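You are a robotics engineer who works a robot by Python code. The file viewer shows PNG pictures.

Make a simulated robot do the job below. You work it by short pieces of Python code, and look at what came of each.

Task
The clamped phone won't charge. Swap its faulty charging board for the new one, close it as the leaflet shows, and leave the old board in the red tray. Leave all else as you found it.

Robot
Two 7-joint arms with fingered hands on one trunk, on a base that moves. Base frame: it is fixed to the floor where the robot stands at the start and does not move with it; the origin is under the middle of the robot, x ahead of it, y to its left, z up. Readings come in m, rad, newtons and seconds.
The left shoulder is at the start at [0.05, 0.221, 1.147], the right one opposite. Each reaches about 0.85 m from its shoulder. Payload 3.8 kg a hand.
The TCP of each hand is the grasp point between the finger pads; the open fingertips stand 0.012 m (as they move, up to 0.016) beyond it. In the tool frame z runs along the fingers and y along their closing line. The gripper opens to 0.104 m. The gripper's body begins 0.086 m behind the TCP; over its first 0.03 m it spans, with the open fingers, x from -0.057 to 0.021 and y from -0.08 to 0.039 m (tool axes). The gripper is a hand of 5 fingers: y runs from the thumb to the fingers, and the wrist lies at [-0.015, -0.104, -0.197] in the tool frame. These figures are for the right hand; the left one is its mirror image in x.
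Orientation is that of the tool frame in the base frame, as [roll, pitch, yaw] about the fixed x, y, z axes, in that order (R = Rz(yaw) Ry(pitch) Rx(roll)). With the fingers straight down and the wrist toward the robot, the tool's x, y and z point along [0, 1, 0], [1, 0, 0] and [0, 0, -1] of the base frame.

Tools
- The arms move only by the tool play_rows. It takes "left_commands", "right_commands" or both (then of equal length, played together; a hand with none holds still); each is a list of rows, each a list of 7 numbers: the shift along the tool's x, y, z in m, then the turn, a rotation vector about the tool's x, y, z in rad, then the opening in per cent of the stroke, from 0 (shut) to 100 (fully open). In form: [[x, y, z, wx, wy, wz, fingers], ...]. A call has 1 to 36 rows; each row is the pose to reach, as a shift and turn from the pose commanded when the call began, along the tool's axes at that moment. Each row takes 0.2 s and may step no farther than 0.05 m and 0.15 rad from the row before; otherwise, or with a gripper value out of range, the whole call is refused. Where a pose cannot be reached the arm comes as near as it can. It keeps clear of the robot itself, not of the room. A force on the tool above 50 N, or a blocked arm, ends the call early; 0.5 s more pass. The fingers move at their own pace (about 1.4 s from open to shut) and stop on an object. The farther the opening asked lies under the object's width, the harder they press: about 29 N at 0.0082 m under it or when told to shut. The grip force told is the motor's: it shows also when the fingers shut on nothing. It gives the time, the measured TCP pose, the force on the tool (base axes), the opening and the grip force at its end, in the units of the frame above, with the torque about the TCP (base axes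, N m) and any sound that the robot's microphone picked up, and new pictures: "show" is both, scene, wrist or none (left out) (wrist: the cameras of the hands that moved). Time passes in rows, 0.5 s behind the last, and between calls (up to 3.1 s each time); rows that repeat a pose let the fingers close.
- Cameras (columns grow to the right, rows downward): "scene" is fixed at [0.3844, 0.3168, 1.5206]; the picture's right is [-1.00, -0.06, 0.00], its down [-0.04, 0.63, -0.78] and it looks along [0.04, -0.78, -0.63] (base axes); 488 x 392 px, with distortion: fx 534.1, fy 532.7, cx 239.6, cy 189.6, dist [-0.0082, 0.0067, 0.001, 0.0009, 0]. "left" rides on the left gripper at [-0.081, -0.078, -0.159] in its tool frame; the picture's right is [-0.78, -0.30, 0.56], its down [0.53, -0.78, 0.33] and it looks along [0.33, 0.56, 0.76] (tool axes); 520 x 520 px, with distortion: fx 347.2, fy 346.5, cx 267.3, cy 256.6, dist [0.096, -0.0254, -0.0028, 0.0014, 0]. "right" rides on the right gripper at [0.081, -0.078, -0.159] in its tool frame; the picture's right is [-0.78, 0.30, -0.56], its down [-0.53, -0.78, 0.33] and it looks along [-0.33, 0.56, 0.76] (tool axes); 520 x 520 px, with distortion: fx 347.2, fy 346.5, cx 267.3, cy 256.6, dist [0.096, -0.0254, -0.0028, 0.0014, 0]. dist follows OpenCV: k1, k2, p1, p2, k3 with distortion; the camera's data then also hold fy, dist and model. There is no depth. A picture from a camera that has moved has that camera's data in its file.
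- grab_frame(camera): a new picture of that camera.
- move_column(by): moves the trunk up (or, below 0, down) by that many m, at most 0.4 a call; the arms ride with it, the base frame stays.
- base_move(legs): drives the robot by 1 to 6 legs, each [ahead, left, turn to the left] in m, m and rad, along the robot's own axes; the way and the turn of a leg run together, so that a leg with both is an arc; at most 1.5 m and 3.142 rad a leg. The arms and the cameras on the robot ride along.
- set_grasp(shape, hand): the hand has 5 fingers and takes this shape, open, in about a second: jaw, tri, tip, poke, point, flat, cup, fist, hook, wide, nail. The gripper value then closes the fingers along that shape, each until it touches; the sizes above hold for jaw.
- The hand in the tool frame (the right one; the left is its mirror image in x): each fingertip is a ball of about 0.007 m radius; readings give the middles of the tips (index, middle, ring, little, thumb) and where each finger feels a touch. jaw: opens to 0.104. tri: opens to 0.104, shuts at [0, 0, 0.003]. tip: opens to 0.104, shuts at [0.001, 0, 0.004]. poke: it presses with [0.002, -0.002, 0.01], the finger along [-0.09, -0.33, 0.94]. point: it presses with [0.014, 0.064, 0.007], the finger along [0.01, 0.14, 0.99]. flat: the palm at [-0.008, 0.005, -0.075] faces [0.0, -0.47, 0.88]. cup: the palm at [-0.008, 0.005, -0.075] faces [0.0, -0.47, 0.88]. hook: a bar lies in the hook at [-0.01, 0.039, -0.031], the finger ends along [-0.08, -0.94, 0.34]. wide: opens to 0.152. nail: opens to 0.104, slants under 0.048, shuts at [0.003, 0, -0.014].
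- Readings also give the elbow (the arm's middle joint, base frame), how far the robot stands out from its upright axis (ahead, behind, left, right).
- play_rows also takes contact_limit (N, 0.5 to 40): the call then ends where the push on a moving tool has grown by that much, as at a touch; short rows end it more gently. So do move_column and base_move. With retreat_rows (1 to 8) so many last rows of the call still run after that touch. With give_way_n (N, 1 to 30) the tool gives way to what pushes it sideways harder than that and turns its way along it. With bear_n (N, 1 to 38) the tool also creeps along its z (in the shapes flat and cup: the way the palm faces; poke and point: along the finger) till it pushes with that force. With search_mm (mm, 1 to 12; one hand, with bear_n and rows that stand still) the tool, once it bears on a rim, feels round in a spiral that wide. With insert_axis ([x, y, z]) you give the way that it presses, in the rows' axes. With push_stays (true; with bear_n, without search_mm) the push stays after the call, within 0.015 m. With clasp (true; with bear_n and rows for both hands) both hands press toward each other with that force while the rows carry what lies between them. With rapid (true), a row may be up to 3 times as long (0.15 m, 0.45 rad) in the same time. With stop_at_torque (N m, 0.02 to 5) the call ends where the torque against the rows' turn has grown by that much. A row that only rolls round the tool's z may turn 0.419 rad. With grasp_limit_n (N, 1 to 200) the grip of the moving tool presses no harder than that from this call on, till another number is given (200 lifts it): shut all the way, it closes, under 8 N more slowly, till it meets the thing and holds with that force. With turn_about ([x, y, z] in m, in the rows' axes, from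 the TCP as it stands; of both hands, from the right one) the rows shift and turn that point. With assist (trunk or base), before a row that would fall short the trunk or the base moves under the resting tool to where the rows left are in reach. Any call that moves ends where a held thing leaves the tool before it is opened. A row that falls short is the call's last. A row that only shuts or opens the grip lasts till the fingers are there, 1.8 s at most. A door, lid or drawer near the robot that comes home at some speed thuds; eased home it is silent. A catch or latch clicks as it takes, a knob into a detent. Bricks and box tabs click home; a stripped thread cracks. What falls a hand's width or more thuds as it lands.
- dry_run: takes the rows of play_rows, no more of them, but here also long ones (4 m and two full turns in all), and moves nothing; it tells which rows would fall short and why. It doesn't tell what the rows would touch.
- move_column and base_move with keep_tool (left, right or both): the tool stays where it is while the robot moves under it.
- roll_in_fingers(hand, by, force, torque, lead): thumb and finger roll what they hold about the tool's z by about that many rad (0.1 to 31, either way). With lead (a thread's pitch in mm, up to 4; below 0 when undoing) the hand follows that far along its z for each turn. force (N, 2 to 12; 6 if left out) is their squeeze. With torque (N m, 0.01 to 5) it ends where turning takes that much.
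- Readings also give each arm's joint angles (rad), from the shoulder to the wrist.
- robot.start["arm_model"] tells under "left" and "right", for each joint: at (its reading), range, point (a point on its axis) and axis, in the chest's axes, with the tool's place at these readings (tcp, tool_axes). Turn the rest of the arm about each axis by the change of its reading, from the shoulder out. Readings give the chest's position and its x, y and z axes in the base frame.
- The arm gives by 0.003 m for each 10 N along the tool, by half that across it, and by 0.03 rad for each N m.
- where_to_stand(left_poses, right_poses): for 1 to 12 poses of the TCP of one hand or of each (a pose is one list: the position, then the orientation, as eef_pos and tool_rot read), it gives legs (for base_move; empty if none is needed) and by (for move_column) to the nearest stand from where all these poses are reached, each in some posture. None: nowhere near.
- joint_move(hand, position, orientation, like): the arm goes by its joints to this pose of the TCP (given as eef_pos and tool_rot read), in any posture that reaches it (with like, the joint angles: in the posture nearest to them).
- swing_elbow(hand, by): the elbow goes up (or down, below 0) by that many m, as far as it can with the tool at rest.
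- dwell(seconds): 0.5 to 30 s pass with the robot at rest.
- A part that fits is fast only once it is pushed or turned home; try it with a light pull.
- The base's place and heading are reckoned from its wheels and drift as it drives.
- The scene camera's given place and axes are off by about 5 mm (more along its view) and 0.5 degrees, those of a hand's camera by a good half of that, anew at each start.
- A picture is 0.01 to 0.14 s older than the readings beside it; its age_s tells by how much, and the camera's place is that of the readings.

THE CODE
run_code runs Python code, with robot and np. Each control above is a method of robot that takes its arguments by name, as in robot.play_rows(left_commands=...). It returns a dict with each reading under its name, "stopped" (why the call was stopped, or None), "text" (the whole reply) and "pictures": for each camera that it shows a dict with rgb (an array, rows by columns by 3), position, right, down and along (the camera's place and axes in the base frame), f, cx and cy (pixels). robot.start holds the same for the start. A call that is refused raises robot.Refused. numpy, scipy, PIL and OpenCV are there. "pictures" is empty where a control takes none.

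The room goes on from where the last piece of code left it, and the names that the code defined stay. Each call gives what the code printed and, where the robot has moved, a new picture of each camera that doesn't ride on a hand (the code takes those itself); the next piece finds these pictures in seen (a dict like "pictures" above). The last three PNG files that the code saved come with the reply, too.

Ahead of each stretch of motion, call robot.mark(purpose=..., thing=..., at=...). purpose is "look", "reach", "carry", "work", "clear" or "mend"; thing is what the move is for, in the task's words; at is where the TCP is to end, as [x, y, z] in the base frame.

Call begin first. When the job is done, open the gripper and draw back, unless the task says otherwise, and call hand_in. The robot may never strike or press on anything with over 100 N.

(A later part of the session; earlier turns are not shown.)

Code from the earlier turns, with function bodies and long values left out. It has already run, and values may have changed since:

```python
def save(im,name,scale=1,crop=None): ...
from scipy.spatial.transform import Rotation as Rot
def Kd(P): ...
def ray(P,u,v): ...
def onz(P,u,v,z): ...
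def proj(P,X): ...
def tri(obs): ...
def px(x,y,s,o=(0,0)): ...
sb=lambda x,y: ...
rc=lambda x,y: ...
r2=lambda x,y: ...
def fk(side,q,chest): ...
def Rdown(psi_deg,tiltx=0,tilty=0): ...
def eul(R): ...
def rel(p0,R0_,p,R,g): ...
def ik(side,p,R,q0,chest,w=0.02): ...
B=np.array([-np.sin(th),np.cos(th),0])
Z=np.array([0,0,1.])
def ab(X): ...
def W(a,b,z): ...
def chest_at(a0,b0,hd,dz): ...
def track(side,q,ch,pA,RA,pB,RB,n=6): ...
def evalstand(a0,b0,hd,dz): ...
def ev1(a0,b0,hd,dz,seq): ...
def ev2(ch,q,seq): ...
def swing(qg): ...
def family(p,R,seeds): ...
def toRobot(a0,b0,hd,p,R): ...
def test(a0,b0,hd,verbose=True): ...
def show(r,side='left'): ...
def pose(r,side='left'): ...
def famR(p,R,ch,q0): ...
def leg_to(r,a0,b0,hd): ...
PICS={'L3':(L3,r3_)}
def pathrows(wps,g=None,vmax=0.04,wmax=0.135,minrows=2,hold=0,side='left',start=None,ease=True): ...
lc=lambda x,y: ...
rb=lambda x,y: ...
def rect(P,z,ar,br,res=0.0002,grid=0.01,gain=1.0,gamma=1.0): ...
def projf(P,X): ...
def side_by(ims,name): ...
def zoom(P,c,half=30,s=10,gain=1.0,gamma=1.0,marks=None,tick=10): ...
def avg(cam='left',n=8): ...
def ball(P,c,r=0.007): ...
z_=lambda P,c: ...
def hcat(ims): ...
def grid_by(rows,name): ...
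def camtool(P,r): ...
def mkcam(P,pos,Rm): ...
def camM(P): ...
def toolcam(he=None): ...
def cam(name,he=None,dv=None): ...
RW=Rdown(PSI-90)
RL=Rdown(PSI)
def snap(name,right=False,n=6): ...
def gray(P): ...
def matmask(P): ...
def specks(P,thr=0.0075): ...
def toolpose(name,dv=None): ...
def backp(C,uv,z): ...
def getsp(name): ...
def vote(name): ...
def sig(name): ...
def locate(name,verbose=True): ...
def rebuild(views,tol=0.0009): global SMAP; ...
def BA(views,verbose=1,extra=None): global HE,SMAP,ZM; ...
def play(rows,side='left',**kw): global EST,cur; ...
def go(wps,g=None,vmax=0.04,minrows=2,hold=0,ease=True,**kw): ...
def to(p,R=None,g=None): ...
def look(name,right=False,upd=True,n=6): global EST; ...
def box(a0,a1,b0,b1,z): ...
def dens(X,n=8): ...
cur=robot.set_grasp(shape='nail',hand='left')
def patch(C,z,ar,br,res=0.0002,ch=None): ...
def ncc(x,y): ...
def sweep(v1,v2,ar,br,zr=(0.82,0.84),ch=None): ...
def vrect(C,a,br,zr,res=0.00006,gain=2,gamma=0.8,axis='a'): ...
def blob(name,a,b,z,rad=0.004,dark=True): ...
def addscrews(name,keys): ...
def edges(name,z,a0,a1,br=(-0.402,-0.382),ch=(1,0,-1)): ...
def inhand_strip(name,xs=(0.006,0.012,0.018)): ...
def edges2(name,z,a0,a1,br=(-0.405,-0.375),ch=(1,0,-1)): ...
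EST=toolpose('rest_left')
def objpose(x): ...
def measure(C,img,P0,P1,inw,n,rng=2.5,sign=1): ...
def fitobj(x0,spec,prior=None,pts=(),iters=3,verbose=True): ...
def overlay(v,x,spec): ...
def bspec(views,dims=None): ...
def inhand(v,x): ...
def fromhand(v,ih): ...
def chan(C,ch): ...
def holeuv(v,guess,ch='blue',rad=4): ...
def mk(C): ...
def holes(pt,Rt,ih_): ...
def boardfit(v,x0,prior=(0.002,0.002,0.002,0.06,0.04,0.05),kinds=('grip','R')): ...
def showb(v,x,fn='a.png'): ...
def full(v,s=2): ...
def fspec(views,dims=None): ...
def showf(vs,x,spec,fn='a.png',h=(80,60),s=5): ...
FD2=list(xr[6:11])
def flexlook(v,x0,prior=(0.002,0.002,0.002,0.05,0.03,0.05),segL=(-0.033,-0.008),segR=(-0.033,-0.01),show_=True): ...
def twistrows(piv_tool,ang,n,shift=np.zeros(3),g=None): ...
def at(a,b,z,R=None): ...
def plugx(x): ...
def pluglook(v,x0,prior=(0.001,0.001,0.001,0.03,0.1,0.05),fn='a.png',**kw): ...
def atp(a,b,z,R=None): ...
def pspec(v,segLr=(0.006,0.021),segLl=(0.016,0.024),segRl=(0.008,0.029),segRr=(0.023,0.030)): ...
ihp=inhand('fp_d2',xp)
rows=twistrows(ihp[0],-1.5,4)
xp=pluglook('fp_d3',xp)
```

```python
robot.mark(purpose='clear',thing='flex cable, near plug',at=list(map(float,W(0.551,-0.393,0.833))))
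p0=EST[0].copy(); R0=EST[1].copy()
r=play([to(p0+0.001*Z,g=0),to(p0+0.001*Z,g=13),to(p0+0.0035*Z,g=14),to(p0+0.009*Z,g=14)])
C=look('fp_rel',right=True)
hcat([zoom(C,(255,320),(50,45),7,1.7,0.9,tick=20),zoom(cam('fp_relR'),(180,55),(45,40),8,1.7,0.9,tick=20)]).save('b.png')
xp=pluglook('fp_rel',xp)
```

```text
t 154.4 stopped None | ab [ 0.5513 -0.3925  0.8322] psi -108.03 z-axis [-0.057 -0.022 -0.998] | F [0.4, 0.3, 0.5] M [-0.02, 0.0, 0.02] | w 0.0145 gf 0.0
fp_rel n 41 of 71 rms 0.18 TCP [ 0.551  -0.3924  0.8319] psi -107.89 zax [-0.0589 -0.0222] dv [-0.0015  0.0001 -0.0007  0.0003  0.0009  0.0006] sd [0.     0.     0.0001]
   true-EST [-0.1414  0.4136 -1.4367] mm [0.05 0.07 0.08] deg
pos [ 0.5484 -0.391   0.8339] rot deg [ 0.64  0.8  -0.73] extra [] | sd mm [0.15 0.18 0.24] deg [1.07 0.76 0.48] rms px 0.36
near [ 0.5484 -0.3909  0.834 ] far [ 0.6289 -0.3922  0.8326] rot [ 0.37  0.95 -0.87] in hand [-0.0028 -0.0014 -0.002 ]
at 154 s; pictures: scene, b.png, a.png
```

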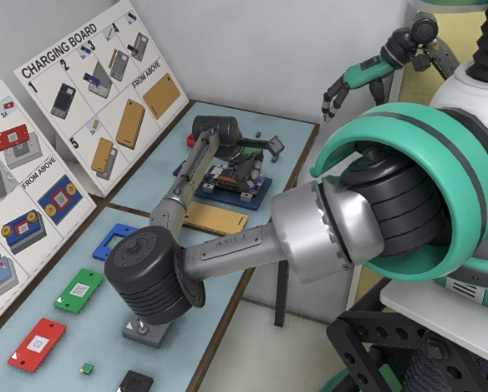

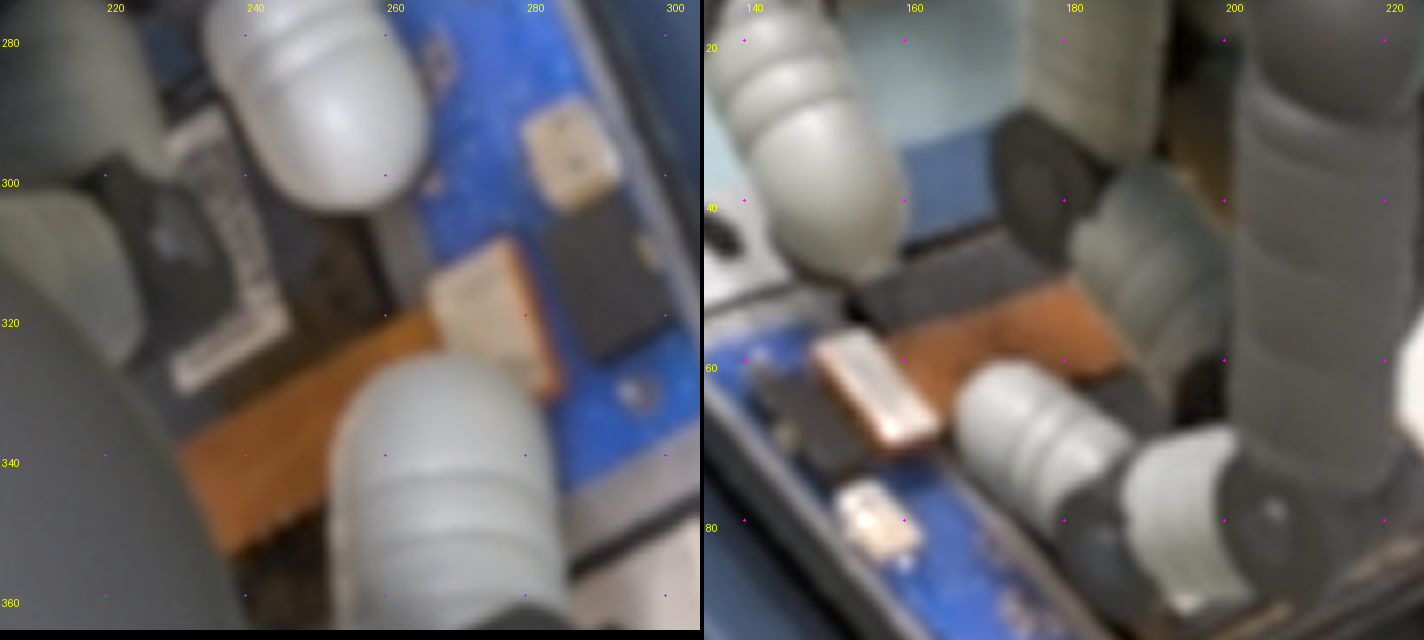

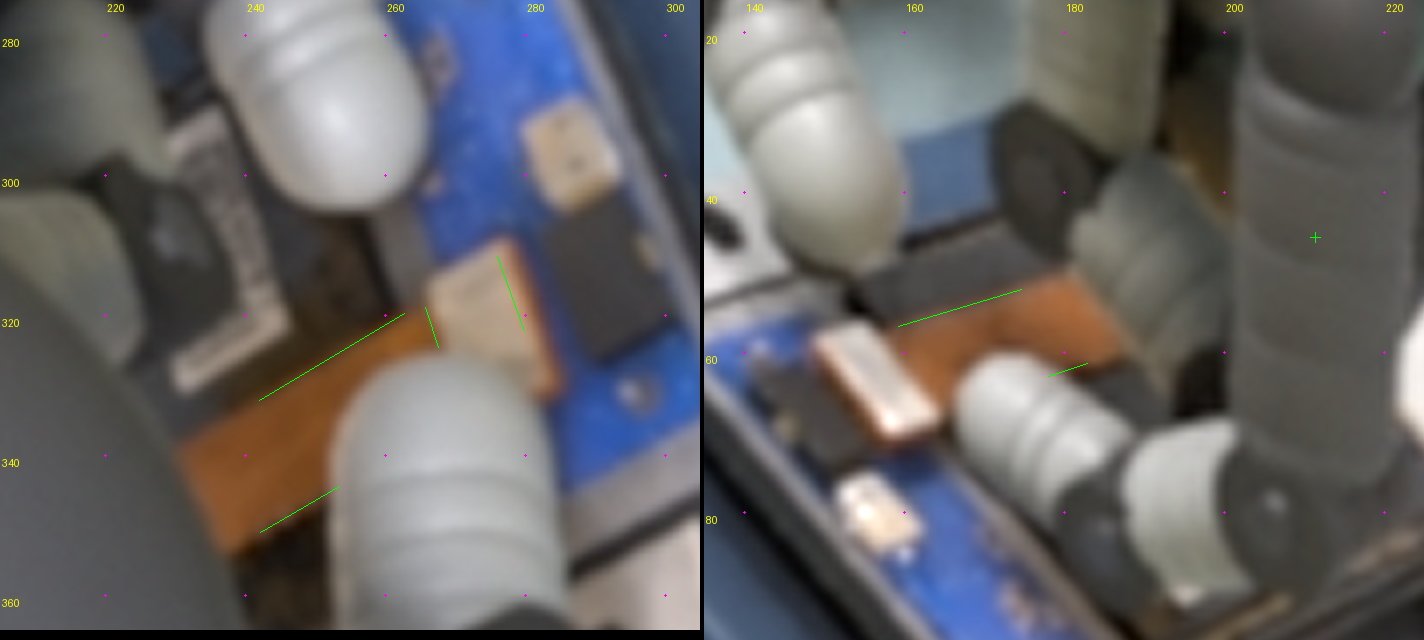

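```python
robot.mark(purpose='reach',thing='flex cable, its middle, to press both plugs home',at=list(map(float,W(0.5925,-0.3792,0.826))))
r=go([(W(0.565,-0.388,0.835),Rdown(-107.5)),(W(0.5925,-0.3792,0.8325),RW)],vmax=0.012)
C=look('fq_h',right=True)
sp1=fspec([('fq_h','n',[(-0.033,-0.012),(0.008,0.022)]),('fq_hR','',[(-0.033,-0.012)])],FD2)
xv=fitobj([0.5883,-0.3916,0.8335,0,0,0],sp1,(0.002,0.002,0.002,0.05,0.02,0.05)); p,R=objpose(xv)
print('near',ab(p+R@[-FD2[0],0,0]),'far',ab(p+R@[FD2[0],0,0]))
hcat([zoom(C,(280,305),(80,60),5,1.4,0.9,overlay('fq_h',xv,sp1),tick=20),zoom(cam('fq_hR'),(180,55),(50,45),7,1.4,0.9,overlay('fq_hR',xv,sp1),tick=20)]).save('a.png')
```

```text
t 155.7 stopped None | ab [ 0.5908 -0.3798  0.832 ] psi -107.08 z-axis [-0.002  0.008 -1.   ] | F [-0.3, 0.6, 0.5] M [0.02, 0.01, -0.01] | w 0.0146 gf 0.1
fq_h n 58 of 99 rms 0.19 TCP [ 0.5916 -0.3795  0.8321] psi -106.98 zax [-0.0044  0.0069] dv [-0.0003  0.0004  0.0005  0.0002  0.0011  0.0003] sd [0.     0.     0.0001]
   true-EST [-0.9038 -0.3026 -0.3761] mm [ 0.45  0.13 -0.18] deg
pos [ 0.5882 -0.3916  0.8335] rot deg [-0.87  0.29 -1.12] extra [] | sd mm [0.07 0.11 0.2 ] deg [0.57 0.51 0.27] rms px 0.35
near [ 0.548  -0.3908  0.8337] far [ 0.6285 -0.3924  0.8333]
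at 156 s; pictures: scene, a.png
```

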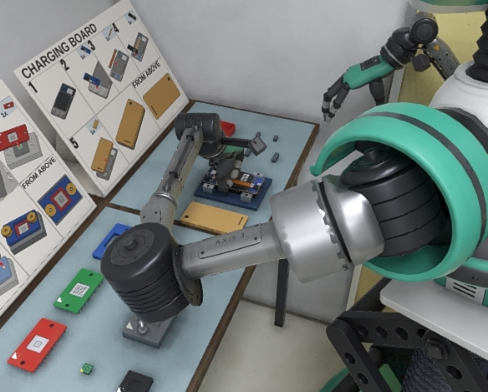

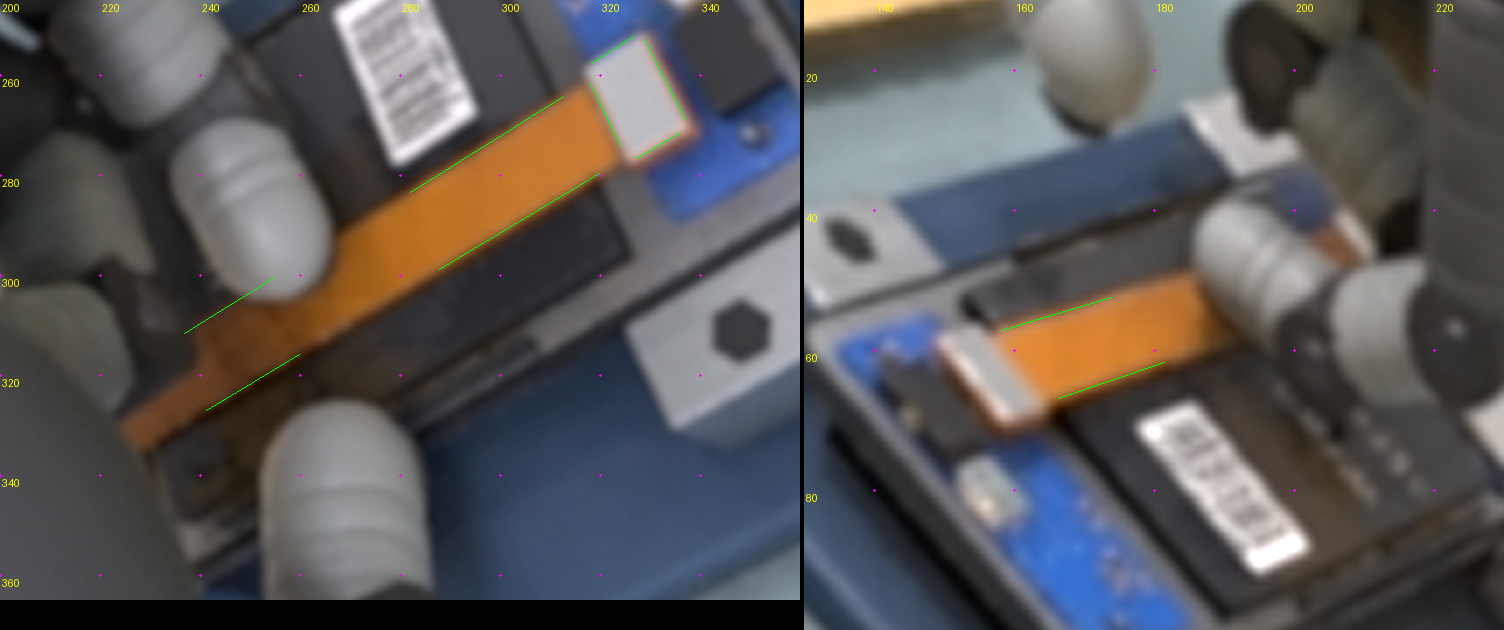

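```python
robot.mark(purpose='work',thing='flex cable, press both plugs home',at=list(map(float,W(0.5922,-0.3793,0.8245))))
rows=[to(W(0.5922,-0.3793,z),RW) for z in (0.8295,0.8272,0.8258,0.8246,0.8236,0.8236)]
r=play(rows,contact_limit=6)
print(cur.get('left_touch'),cur.get('left_mean force'))
C=look('fq_p',right=True)
sp1=fspec([('fq_p','n',[(-0.033,-0.010)]),('fq_pR','',[(-0.033,-0.012)])],FD2)
xv=fitobj(xv,sp1,(0.002,0.002,0.002,0.05,0.02,0.05)); p,R=objpose(xv)
print('near',ab(p+R@[-FD2[0],0,0]),'far',ab(p+R@[FD2[0],0,0]))
hcat([zoom(C,(280,305),(80,60),5,1.4,0.9,overlay('fq_p',xv,sp1),tick=20),zoom(cam('fq_pR'),(180,55),(50,45),7,1.4,0.9,overlay('fq_pR',xv,sp1),tick=20)]).save('a.png')
```

```text
t 157.2 stopped None | ab [ 0.5924 -0.3805  0.8247] psi -107.07 z-axis [ 0.001 -0.007 -1.   ] | F [-2.4, -2.0, 4.6] M [-0.05, 0.02, 0.01] | w 0.0154 gf 0.1
    ['heard: snap']
[[-0.006, 0.0144, -0.0064], None, None, None, None] None
fq_p n 52 of 91 rms 0.16 TCP [ 0.5924 -0.3804  0.8253] psi -107.00 zax [-0.0015 -0.0053] dv [-0.0002  0.0002  0.0003  0.001   0.0003  0.0012] sd [0.     0.     0.0001]
   true-EST [ 0.25   -1.0718  1.7305] mm [-0.26  0.17 -0.2 ] deg
pos [ 0.5883 -0.3916  0.8322] rot deg [-0.94  0.31 -1.  ] extra [] | sd mm [0.07 0.12 0.2 ] deg [0.54 0.47 0.28] rms px 0.15
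near [ 0.5481 -0.3909  0.8324] far [ 0.6286 -0.3923  0.832 ]
at 157 s; pictures: scene, a.png
```

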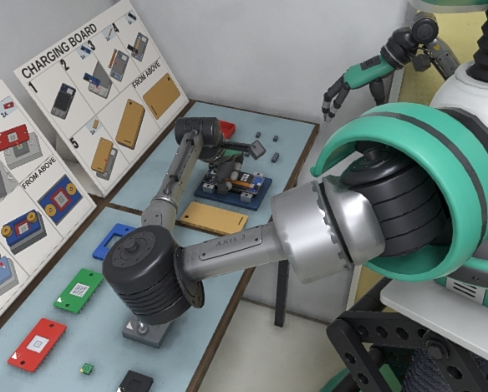

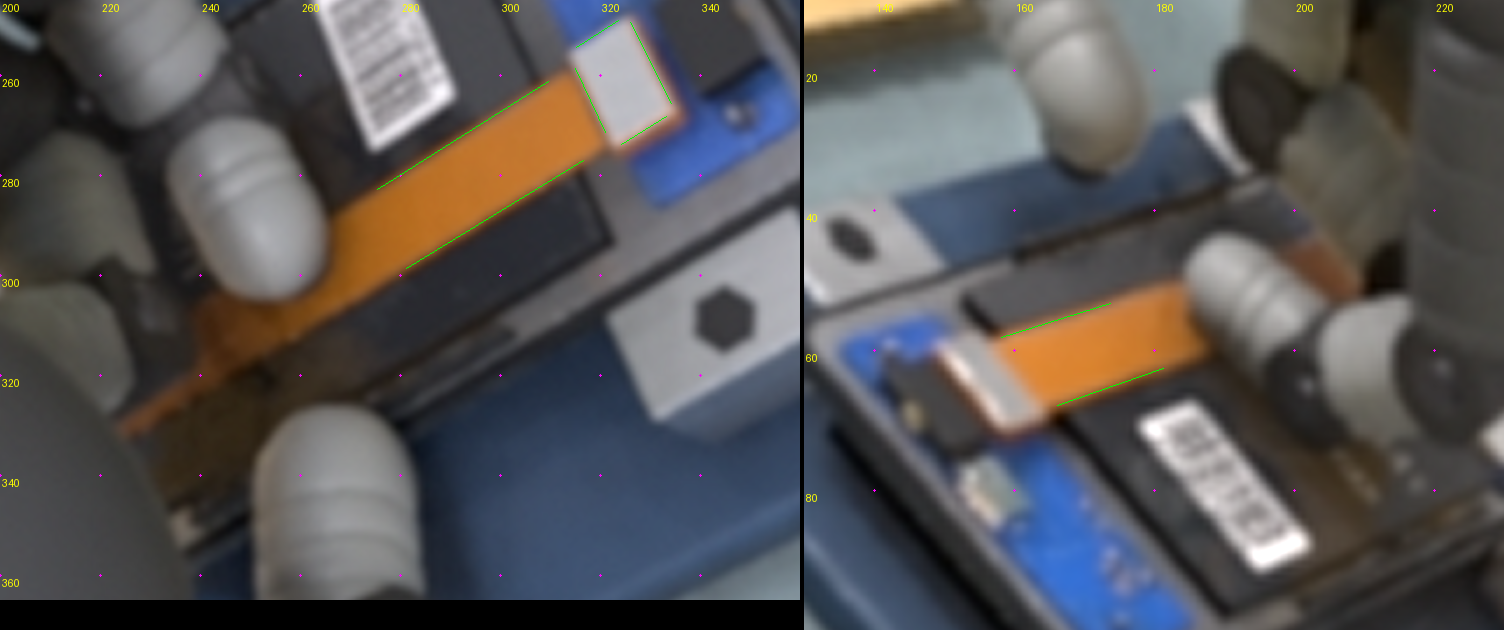

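```python
robot.mark(purpose='reach',thing='loudspeaker, on the mat',at=list(map(float,W(0.7249,-0.4256,0.8005))))
p0=EST[0].copy()
rows=[to(p0+0.004*Z,g=14)]+pathrows([(p0+0.012*Z+W(0.003,0,0),RW),(W(0.640,-0.395,0.848),Rdown(-92)),(W(0.672,-0.408,0.848),Rdown(-75))],28,vmax=0.03,start=EST)[1:]
print(np.round(rows,3))
r=play(rows)
C=look('fq_left',right=True)
full('fq_left').save('b.png')
sp1=fspec([('fq_left','nf',[(-0.033,0.033)]),('fq_leftR','',[(-0.033,0.02)])],FD2)
xv=fitobj(xv,sp1,(0.002,0.002,0.002,0.05,0.02,0.05)); p,R=objpose(xv)
print('near',ab(p+R@[-FD2[0],0,0]),'far',ab(p+R@[FD2[0],0,0]))
hcat([zoom(C,projf(C,p)[0],(100,70),4,1.4,0.9,overlay('fq_left',xv,sp1),tick=20),zoom(cam('fq_leftR'),(180,55),(50,45),7,1.4,0.9,overlay('fq_leftR',xv,sp1),tick=20)]).save('a.png')
```

```text
[[-0.     0.    -0.004  0.     0.     0.    14.   ]
 [ 0.026  0.008 -0.018  0.005  0.002 -0.137 28.   ]
 [ 0.048  0.015 -0.023  0.005  0.002 -0.263 28.   ]
 [ 0.061  0.02  -0.023  0.005  0.002 -0.388 28.   ]
 [ 0.075  0.026 -0.023  0.005  0.003 -0.514 28.   ]
 [ 0.08   0.027 -0.023  0.005  0.003 -0.558 28.   ]]
t 158.8 stopped None | ab [ 0.6725 -0.4073  0.8473] psi -74.87 z-axis [ 0.002  0.002 -1.   ] | F [-0.1, 0.4, -0.1] M [0.0, -0.01, -0.02] | w 0.0291 gf 0.1
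fq_left n 56 of 137 rms 0.15 TCP [ 0.6715 -0.4077  0.8472] psi -74.97 zax [0.0018 0.0004] dv [-0.0007 -0.0001  0.0003 -0.0009  0.     -0.0014] sd [0.0001 0.0001 0.0001]
   true-EST [-0.5249  0.3103 -0.8251] mm [-0.01 -0.11  0.03] deg
pos [ 0.5884 -0.3916  0.8324] rot deg [ 2.02 -0.32 -1.16] extra [] | sd mm [0.11 0.02 0.07] deg [0.7  0.23 0.05] rms px 0.22
near [ 0.5482 -0.3908  0.8322] far [ 0.6287 -0.3925  0.8326]
at 159 s; pictures: scene, b.png, a.png
```

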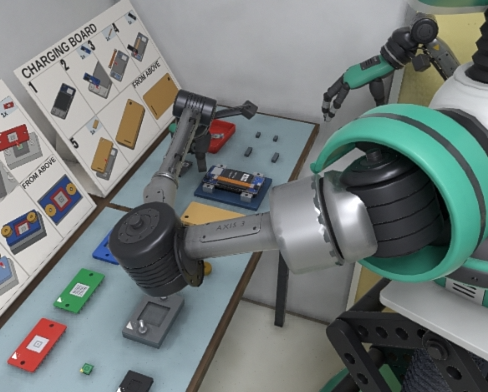

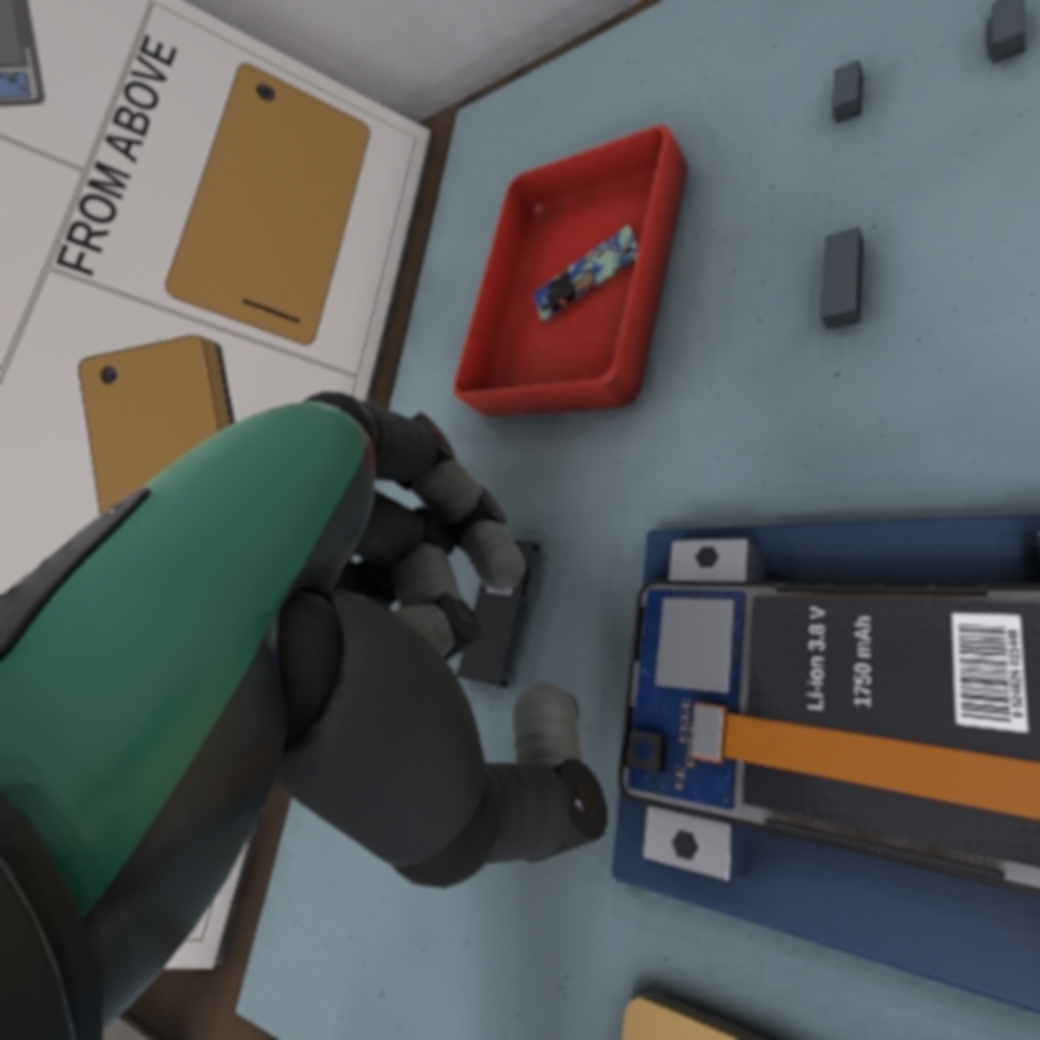

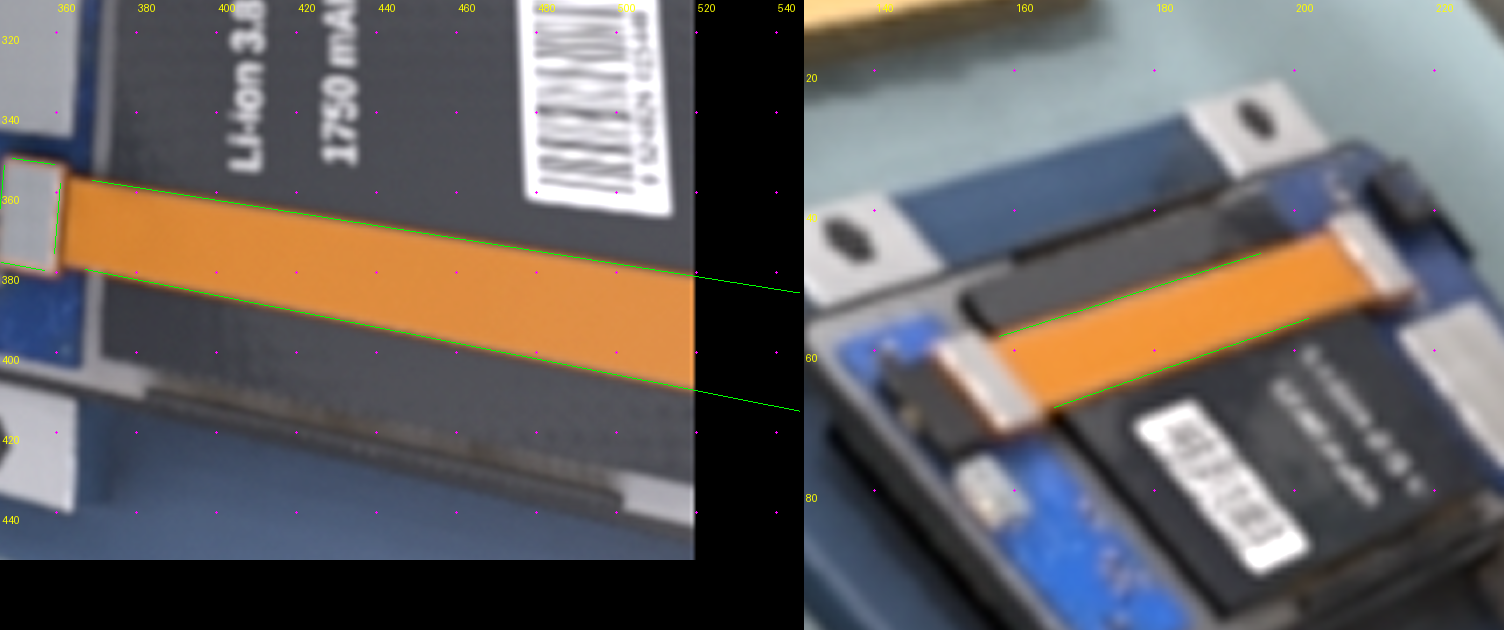

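```python
wps=[(W(0.705,-0.420,0.838),Rdown(-42)),(W(0.7245,-0.4256,0.820),RL),(W(0.7249,-0.4256,0.811),RL)]
rows=pathrows(wps,28,vmax=0.02,start=EST)
d=robot.dry_run(left_commands=[list(map(float,r)) for r in rows]); print(len(rows),d['text'][:100])
if 'every row is in reach' in d['text']:
    r=play(rows)
    C=look('sp_h',right=True)
    ims=[rect(cam(v),0.8077,(0.708,0.741),(-0.460,-0.392),res=0.00013,grid=0.01,gain=2.2,gamma=0.7) for v in ['sp_h','spk_left','nb_hover']]
    hcat(ims).save('a.png')
    ims=[rect(cam(v),0.8338,(0.527,0.560),(-0.437,-0.369),res=0.00013,grid=0.01,gain=2.2,gamma=0.7) for v in ['spk_hover','spk_pre','spk_grip']]
    hcat(ims).save('b.png')
    hcat([zoom(cam('nb_hover'),(445,185),(75,60),6,2.5,0.7,tick=20),zoom(cam('fq_left'),(250,305),(40,55),6,2.5,0.7,tick=20)]).save('c.png')
```

```text
10 every row is in reach
left fingertips at the last pose, as now bent (base frame): [[0.593, -0.625, 0
t 161.1 stopped None | ab [ 0.7253 -0.4251  0.8094] psi -16.55 z-axis [ 0.004  0.001 -1.   ] | F [-0.4, -0.2, -0.7] M [-0.03, 0.0, 0.01] | w 0.0291 gf 0.1
sp_h n 18 of 101 rms 0.10 TCP [ 0.7253 -0.4253  0.8099] psi -16.52 zax [0.0036 0.0013] dv [-0.0006 -0.0003 -0.0002  0.0002  0.0001  0.0004] sd [0.     0.     0.0001]
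   true-EST [ 0.4025  0.3203 -1.1079] mm [ 0.01 -0.22  0.28] deg
at 161 s; pictures: scene, a.png, b.png, c.png
```

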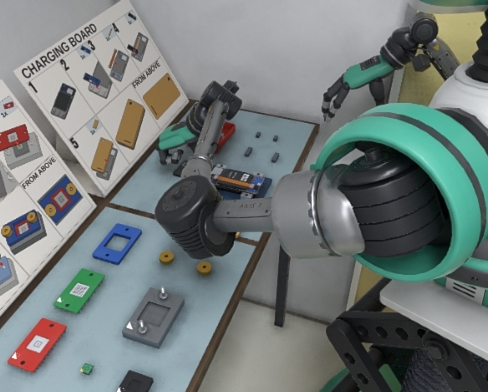

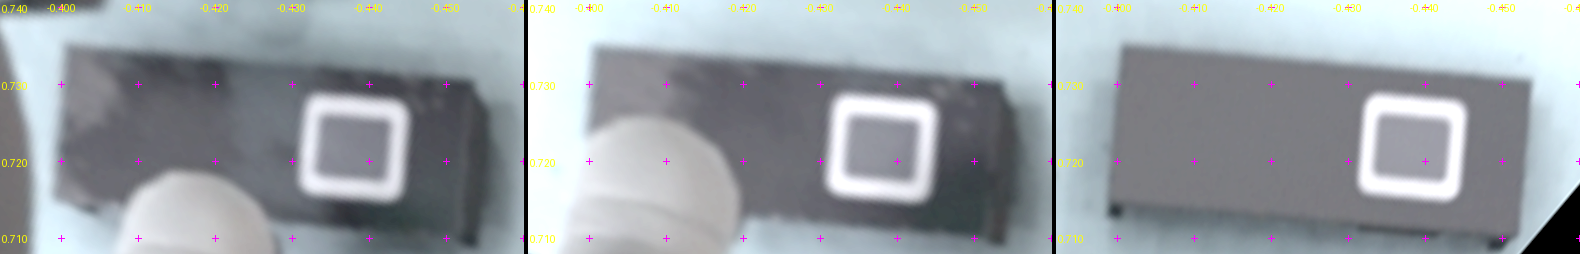

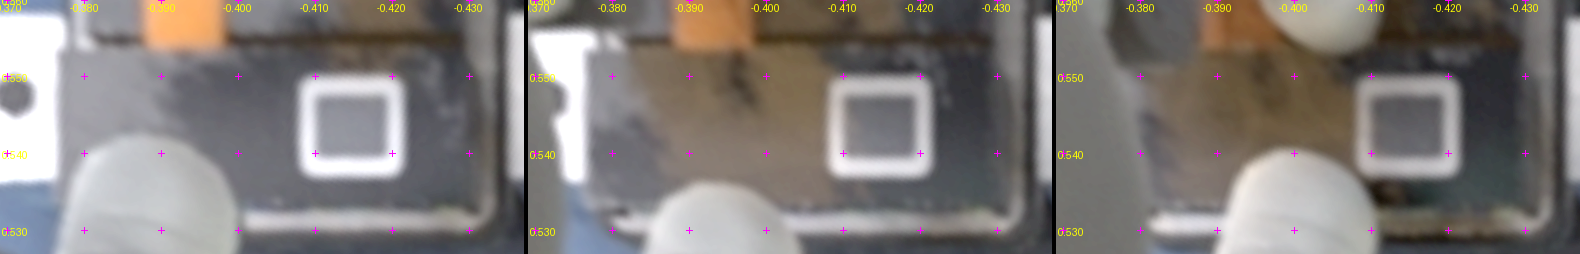

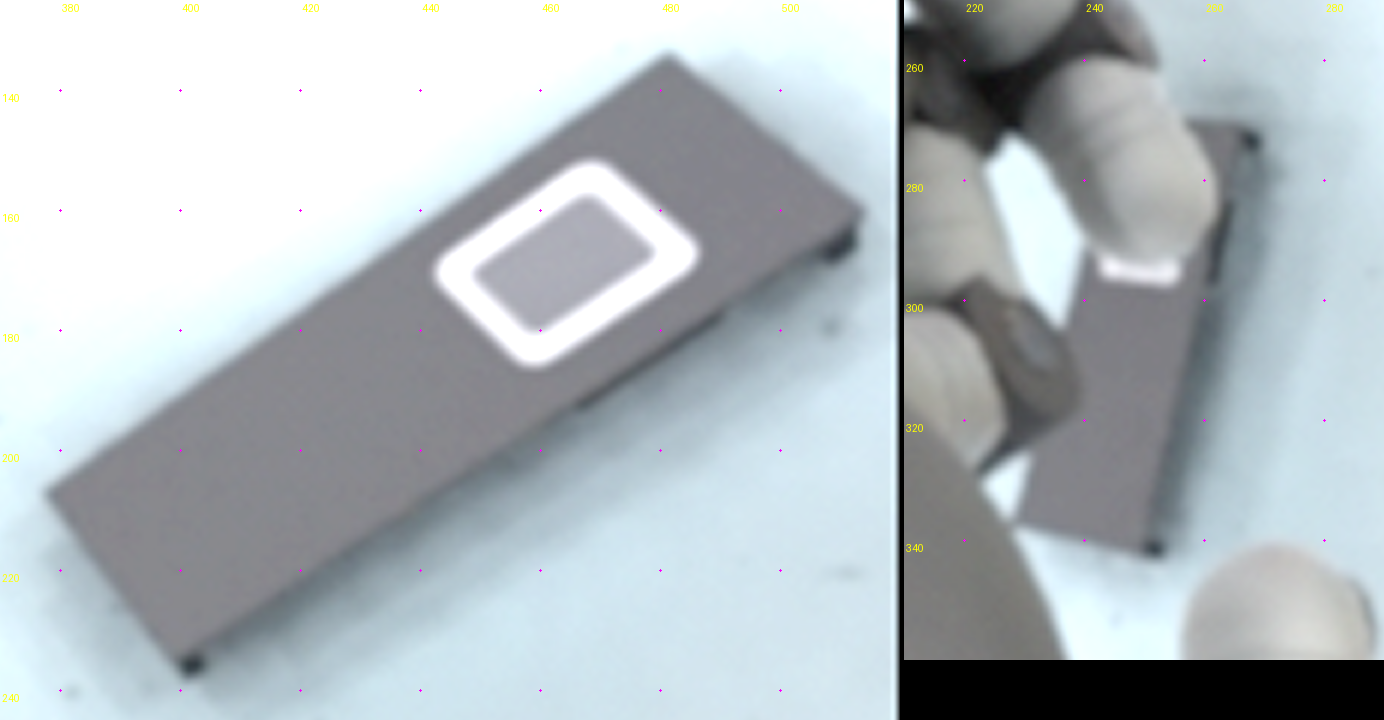

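```python
SD=[0.01025,0.0267,-0.0117,0.0066,0.0047]
def sspec(views,dims=None):
    def spec(x):
        w,l,gb,go_,gi=dims if dims is not None else x[6:11]; S=[]
        for v,parts in views:
            if 'g' in parts:
                for h,sg in ((go_,1),(gi,-1)):
                    m=h-0.0016
                    S+=[(v,(1,1,1),sg,(h,gb-m,0),(h,gb+m,0),(-1,0,0),4),(v,(1,1,1),sg,(-h,gb-m,0),(-h,gb+m,0),(1,0,0),4),
                        (v,(1,1,1),sg,(-m,gb+h,0),(m,gb+h,0),(0,-1,0),4),(v,(1,1,1),sg,(-m,gb-h,0),(m,gb-h,0),(0,1,0),4)]
            if 'F' in parts: S+=[(v,(1,1,1),-1,(w,-l+0.002,0),(w,l-0.002,0),(-1,0,0),14)]
            if 'L' in parts: S+=[(v,(1,1,1),-1,(-0.002 if 'l' in parts else -w+0.002,l,0),(w-0.002,l,0),(0,-1,0),6)]
            if 'R' in parts: S+=[(v,(1,1,1),-1,(-w+0.002,-l,0),(w-0.002,-l,0),(0,1,0),6)]
            if 'N' in parts: S+=[(v,(1,1,1),-1,(-w,-0.003,0),(-w,l-0.005,0),(1,0,0),8)]
        return S
    return spec
sp=sspec([('sp_h','gFL'),('nb_hover','gFLRN'),('spk_left','gF')])
xs=fitobj([0.7227,-0.4262,0.8077,0,0,np.radians(-4.8)]+SD,sp,(0.003,0.003,0.002,0.01,0.01,0.05,0.001,0.001,0.001,0.0005,0.0005))
SD2=list(xs[6:11]); showf(['sp_h','nb_hover'],xs,sp,h=(75,60))
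sph=sspec([('spk_hover','g'),('spk_pre','g'),('spk_touch','g'),('spk_hoverR','g')],SD2)
xsh=fitobj([0.5435,-0.403,0.8338,0,0,0],sph,(0.003,0.003,0.002,0.002,0.002,0.02))
showf(['spk_hover','spk_hoverR'],xsh,sph,'b.png',h=(40,35),s=9)
for v in ['spk_touch','spk_grip','spk_up','spk_park_pre','spk_park']:
    r=PICS[v][1]; print(v,ab(toolpose(v)[0]),{k[5:]:r[k] for k in r if k.startswith('left') and ('force' in k or 'width' in k or 'touch' in k)})
xx=xsh
for v in ['spk_grip','spk_up','spk_park_pre','spk_park']:
    if v!='spk_grip': xx=fromhand(v,ih_)
    xx=fitobj(xx,sspec([(v,'g')],SD2),(0.002,0.002,0.0007,0.03,0.03,0.05)); ih_=inhand(v,xx); print('  ',v,ih_[0])
hcat([zoom(cam(v),(265,305),(55,50),4,2.0,0.8,tick=20) for v in ['spk_grip','spk_up','spk_park_pre','spk_park']]).save('c.png')
```

```text
pos [ 0.7226 -0.4262  0.808 ] rot deg [-0.44  2.05 -4.88] extra [ 10.6091  26.8156 -11.9898   6.5703   4.5213] | sd mm [0.06 0.04 0.08] deg [0.23 0.61 0.16] rms px 0.49
pos [ 0.5436 -0.4026  0.8338] rot deg [0.11 0.89 0.27] extra [] | sd mm [0.15 0.11 0.24] deg [0.18 0.51 0.36] rms px 0.39
spk_touch [ 0.5443 -0.4031  0.8251] {'wrist_force': [-0.3, 0.8, 2.1], 'grip_width': 0.0295, 'gripper_force': 0.0, 'touch': [[-0.006, 0.0176, -0.0076], None, None, None, None]}
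spk_grip [ 0.5441 -0.4029  0.8259] {'wrist_force': [2.6, -0.1, 2.0], 'mean force': [2.76, -0.4, 1.46], 'grip_width': 0.0145, 'gripper_force': 5.2, 'touch': [[-0.003, 0.0101, -0.0088], None, None, None, [-0.0044, -0.0115, -0.0091]]}
spk_up [ 0.5434 -0.4028  0.8323] {'wrist_force': [0.3, 1.6, 0.5], 'grip_width': 0.0133, 'gripper_force': 5.1, 'touch': [[-0.0022, 0.0091, -0.0076], None, None, None, [-0.0048, -0.0122, -0.0074]]}
spk_park_pre [ 0.7243 -0.4263  0.8113] {'wrist_force': [0.1, 0.1, 0.4], 'grip_width': 0.0133, 'gripper_force': 5.0, 'touch': [[-0.0015, 0.0093, -0.0078], None, None, None, [-0.0051, -0.012, -0.0083]]}
spk_park [ 0.7249 -0.4256  0.8005] {'wrist_force': [1.3, 2.1, 1.0], 'grip_width': 0.0134, 'gripper_force': 5.1, 'touch': [[-0.0013, 0.0092, -0.0079], None, None, None, [-0.0043, -0.0121, -0.0075]]}
pos [ 0.5436 -0.4025  0.8338] rot deg [2.15 3.24 1.31] extra [] | sd mm [0.38 0.34 0.62] deg [1.06 0.92 0.68] rms px 0.27
   spk_grip [ 0.0005 -0.0005 -0.0079]
pos [ 0.5424 -0.4026  0.84  ] rot deg [2.43 4.12 1.48] extra [] | sd mm [0.38 0.34 0.64] deg [0.99 0.91 0.71] rms px 0.26
   spk_up [ 0.0002 -0.001  -0.0077]
pos [ 0.7232 -0.426   0.8189] rot deg [2.48 3.82 1.  ] extra [] | sd mm [0.38 0.32 0.62] deg [0.97 0.91 0.72] rms px 0.24
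   spk_park_pre [ 0.0003 -0.001  -0.0076]
pos [ 0.7239 -0.4253  0.8082] rot deg [2.75 3.97 0.83] extra [] | sd mm [0.37 0.32 0.61] deg [1.01 0.92 0.72] rms px 0.25
   spk_park [ 0.0003 -0.0011 -0.0077]
at 161 s; pictures: a.png, b.png, c.png
```

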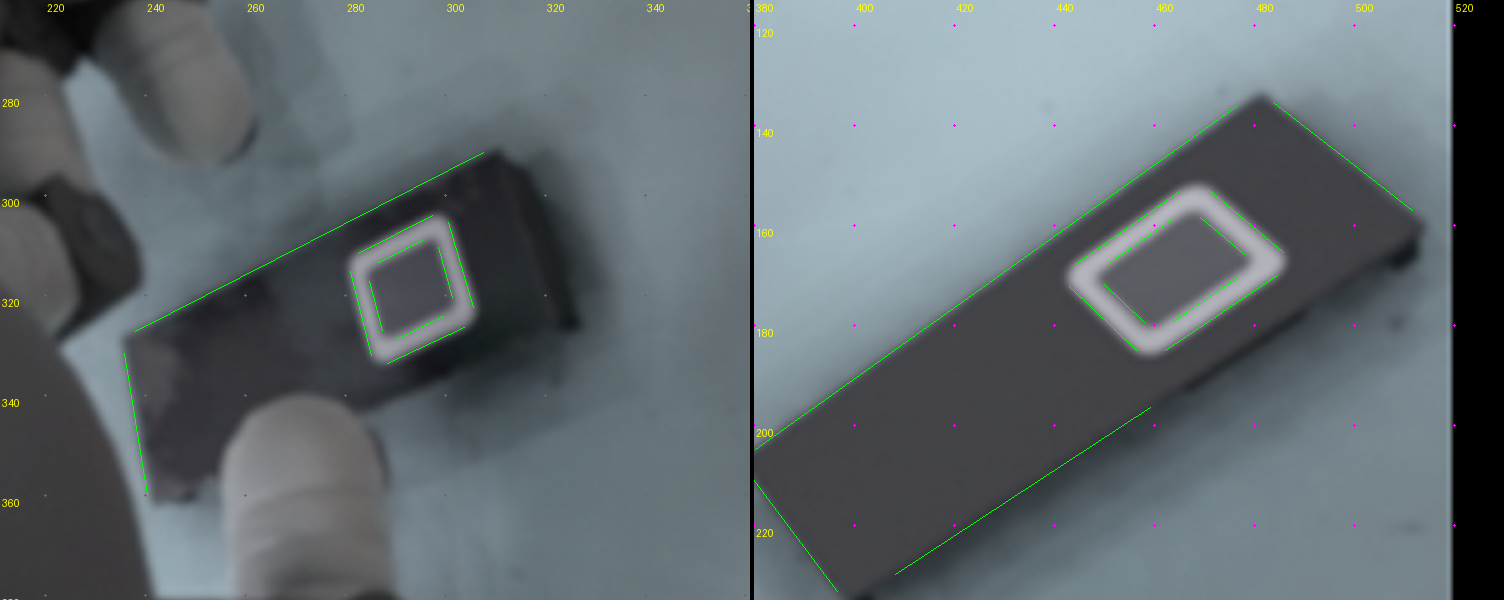

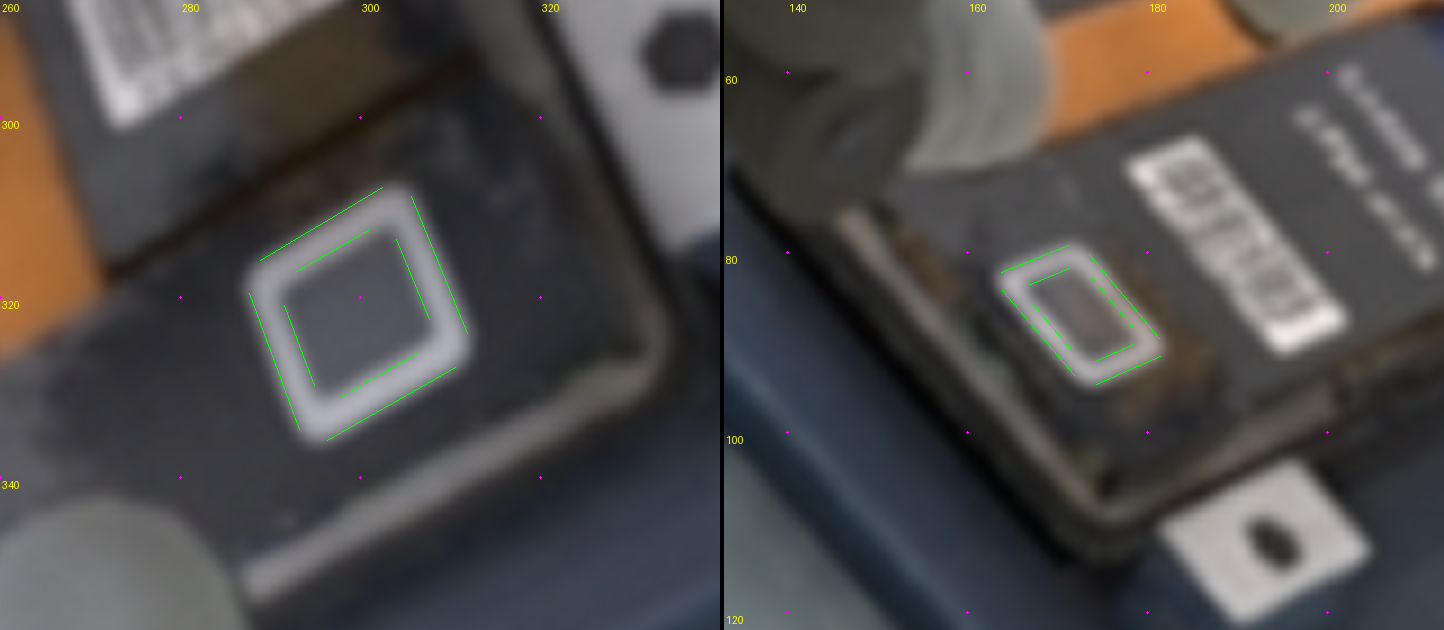

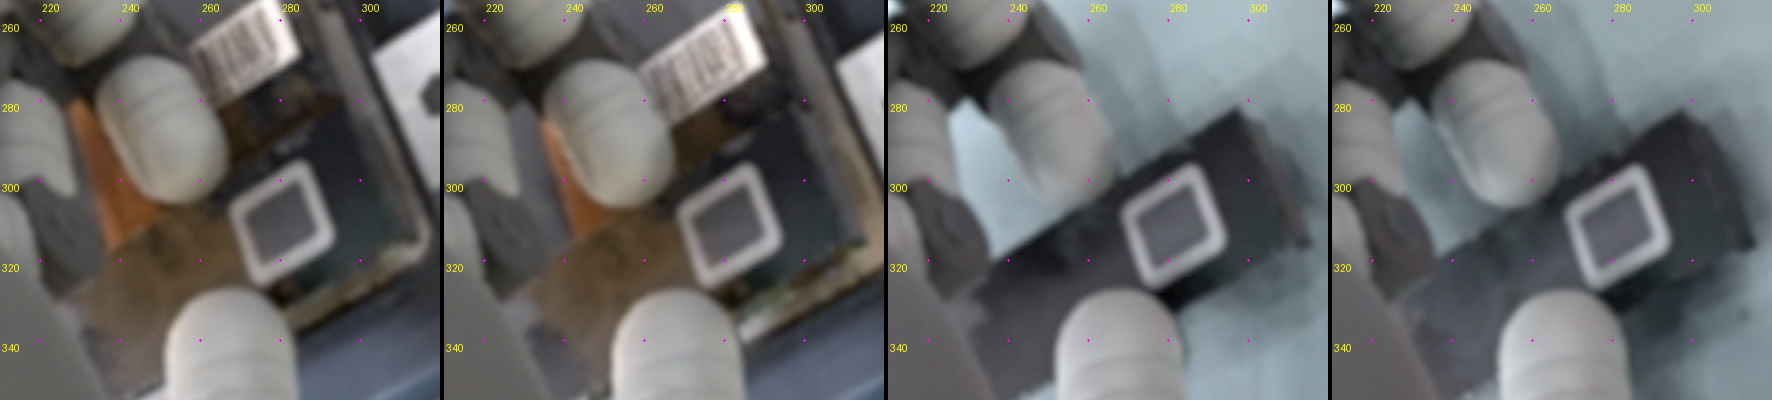

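```python
RS=Rdown(-16.8-4.88)
pg=W(0.7235,-0.4266,0.8003)
r=go([(pg+0.004*Z,RS),(pg,RS)],vmax=0.004,contact_limit=3)
C=look('sp_low')
pt_,Rt_=toolpose('sp_low'); p,R=objpose(xs); print('speaker in tool',Rt_.T@(p-pt_),cur.get('left_touch'))
x=fitobj(np.r_[xs[:3],0,0,xs[5]],sspec([('sp_low','gF'),('sp_h','gFL')],SD2),(0.002,0.002,0.0005,0.005,0.005,0.05))
```

```text
t 162.3 stopped None | ab [ 0.7251 -0.4254  0.8017] psi -21.82 z-axis [ 0.002  0.004 -1.   ] | F [0.0, 0.1, 1.7] M [0.02, 0.02, 0.0] | w 0.0291 gf 0.0
sp_low n 18 of 92 rms 0.09 TCP [ 0.7245 -0.4267  0.8006] psi -21.81 zax [0.0029 0.0039] dv [-0.0003 -0.0011 -0.0005 -0.0004 -0.0005  0.0005] sd [0.     0.     0.0001]
   true-EST [ 0.9632 -0.0575  0.2594] mm [ 0.16 -0.22 -0.13] deg
speaker in tool [ 0.0004 -0.0019 -0.0074] None
pos [ 0.7232 -0.4257  0.8069] rot deg [ 0.17  2.49 -4.47] extra [] | sd mm [0.24 0.22 0.46] deg [0.24 0.5  0.2 ] rms px 0.44
at 162 s; pictures: scene
```

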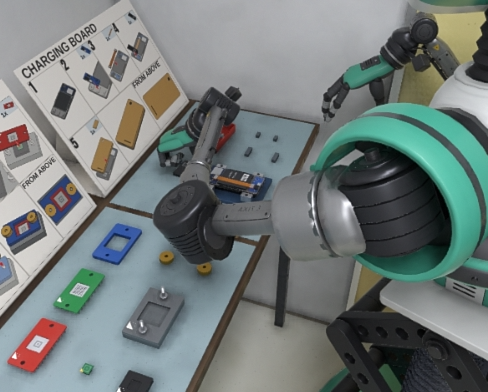

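```python
pg=EST[0]+W(-0.0008,0,-0.0007)
r=play([to(pg),to(pg,g=0),to(pg,g=0),to(pg,g=0)],grasp_limit_n=5)
print(cur.get('left_touch'),cur['left_fingertips'])
C=look('sp_grip')
spg=sspec([('sp_grip','g')],SD2)
x=fitobj(np.r_[xs[:2],0.8078,0,0,xs[5]],spg,(0.002,0.002,0.0003,0.01,0.01,0.05)); print(inhand('sp_grip',x)[0])
hcat([zoom(cam(v),(265,305),(55,50),6,2.0,0.8,tick=20) for v in ['spk_park','sp_grip']]).save('c.png')
```

```text
t 164.3 stopped None | ab [ 0.7243 -0.4271  0.8019] psi -21.82 z-axis [ 0.002  0.003 -1.   ] | F [-1.1, -0.6, 1.4] M [0.03, 0.02, -0.03] | w 0.012 gf 5.3
[[-0.0016, 0.0071, -0.0088], None, None, None, [-0.0063, -0.0134, -0.0071]] [[-0.003, 0.0133, -0.0131], [0.0082, -0.0035, -0.0554], [0.0251, -0.0078, -0.0635], [0.0358, -0.0073, -0.0677], [-0.0034, -0.0163, -0.0146]]
sp_grip n 17 of 89 rms 0.10 TCP [ 0.7236 -0.4269  0.801 ] psi -21.80 zax [0.0034 0.0036] dv [-0.0003  0.     -0.0006  0.0005 -0.0006 -0.001 ] sd [0.     0.     0.0001]
   true-EST [-0.0344 -0.207   1.101 ] mm [-0.02 -0.02  0.01] deg
pos [ 0.7218 -0.4264  0.8078] rot deg [ 1.35  0.35 -4.14] extra [] | sd mm [0.26 0.17 0.29] deg [1.07 0.59 0.66] rms px 0.35
[ 0.0003 -0.0018 -0.0069]
at 164 s; pictures: scene, c.png
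```

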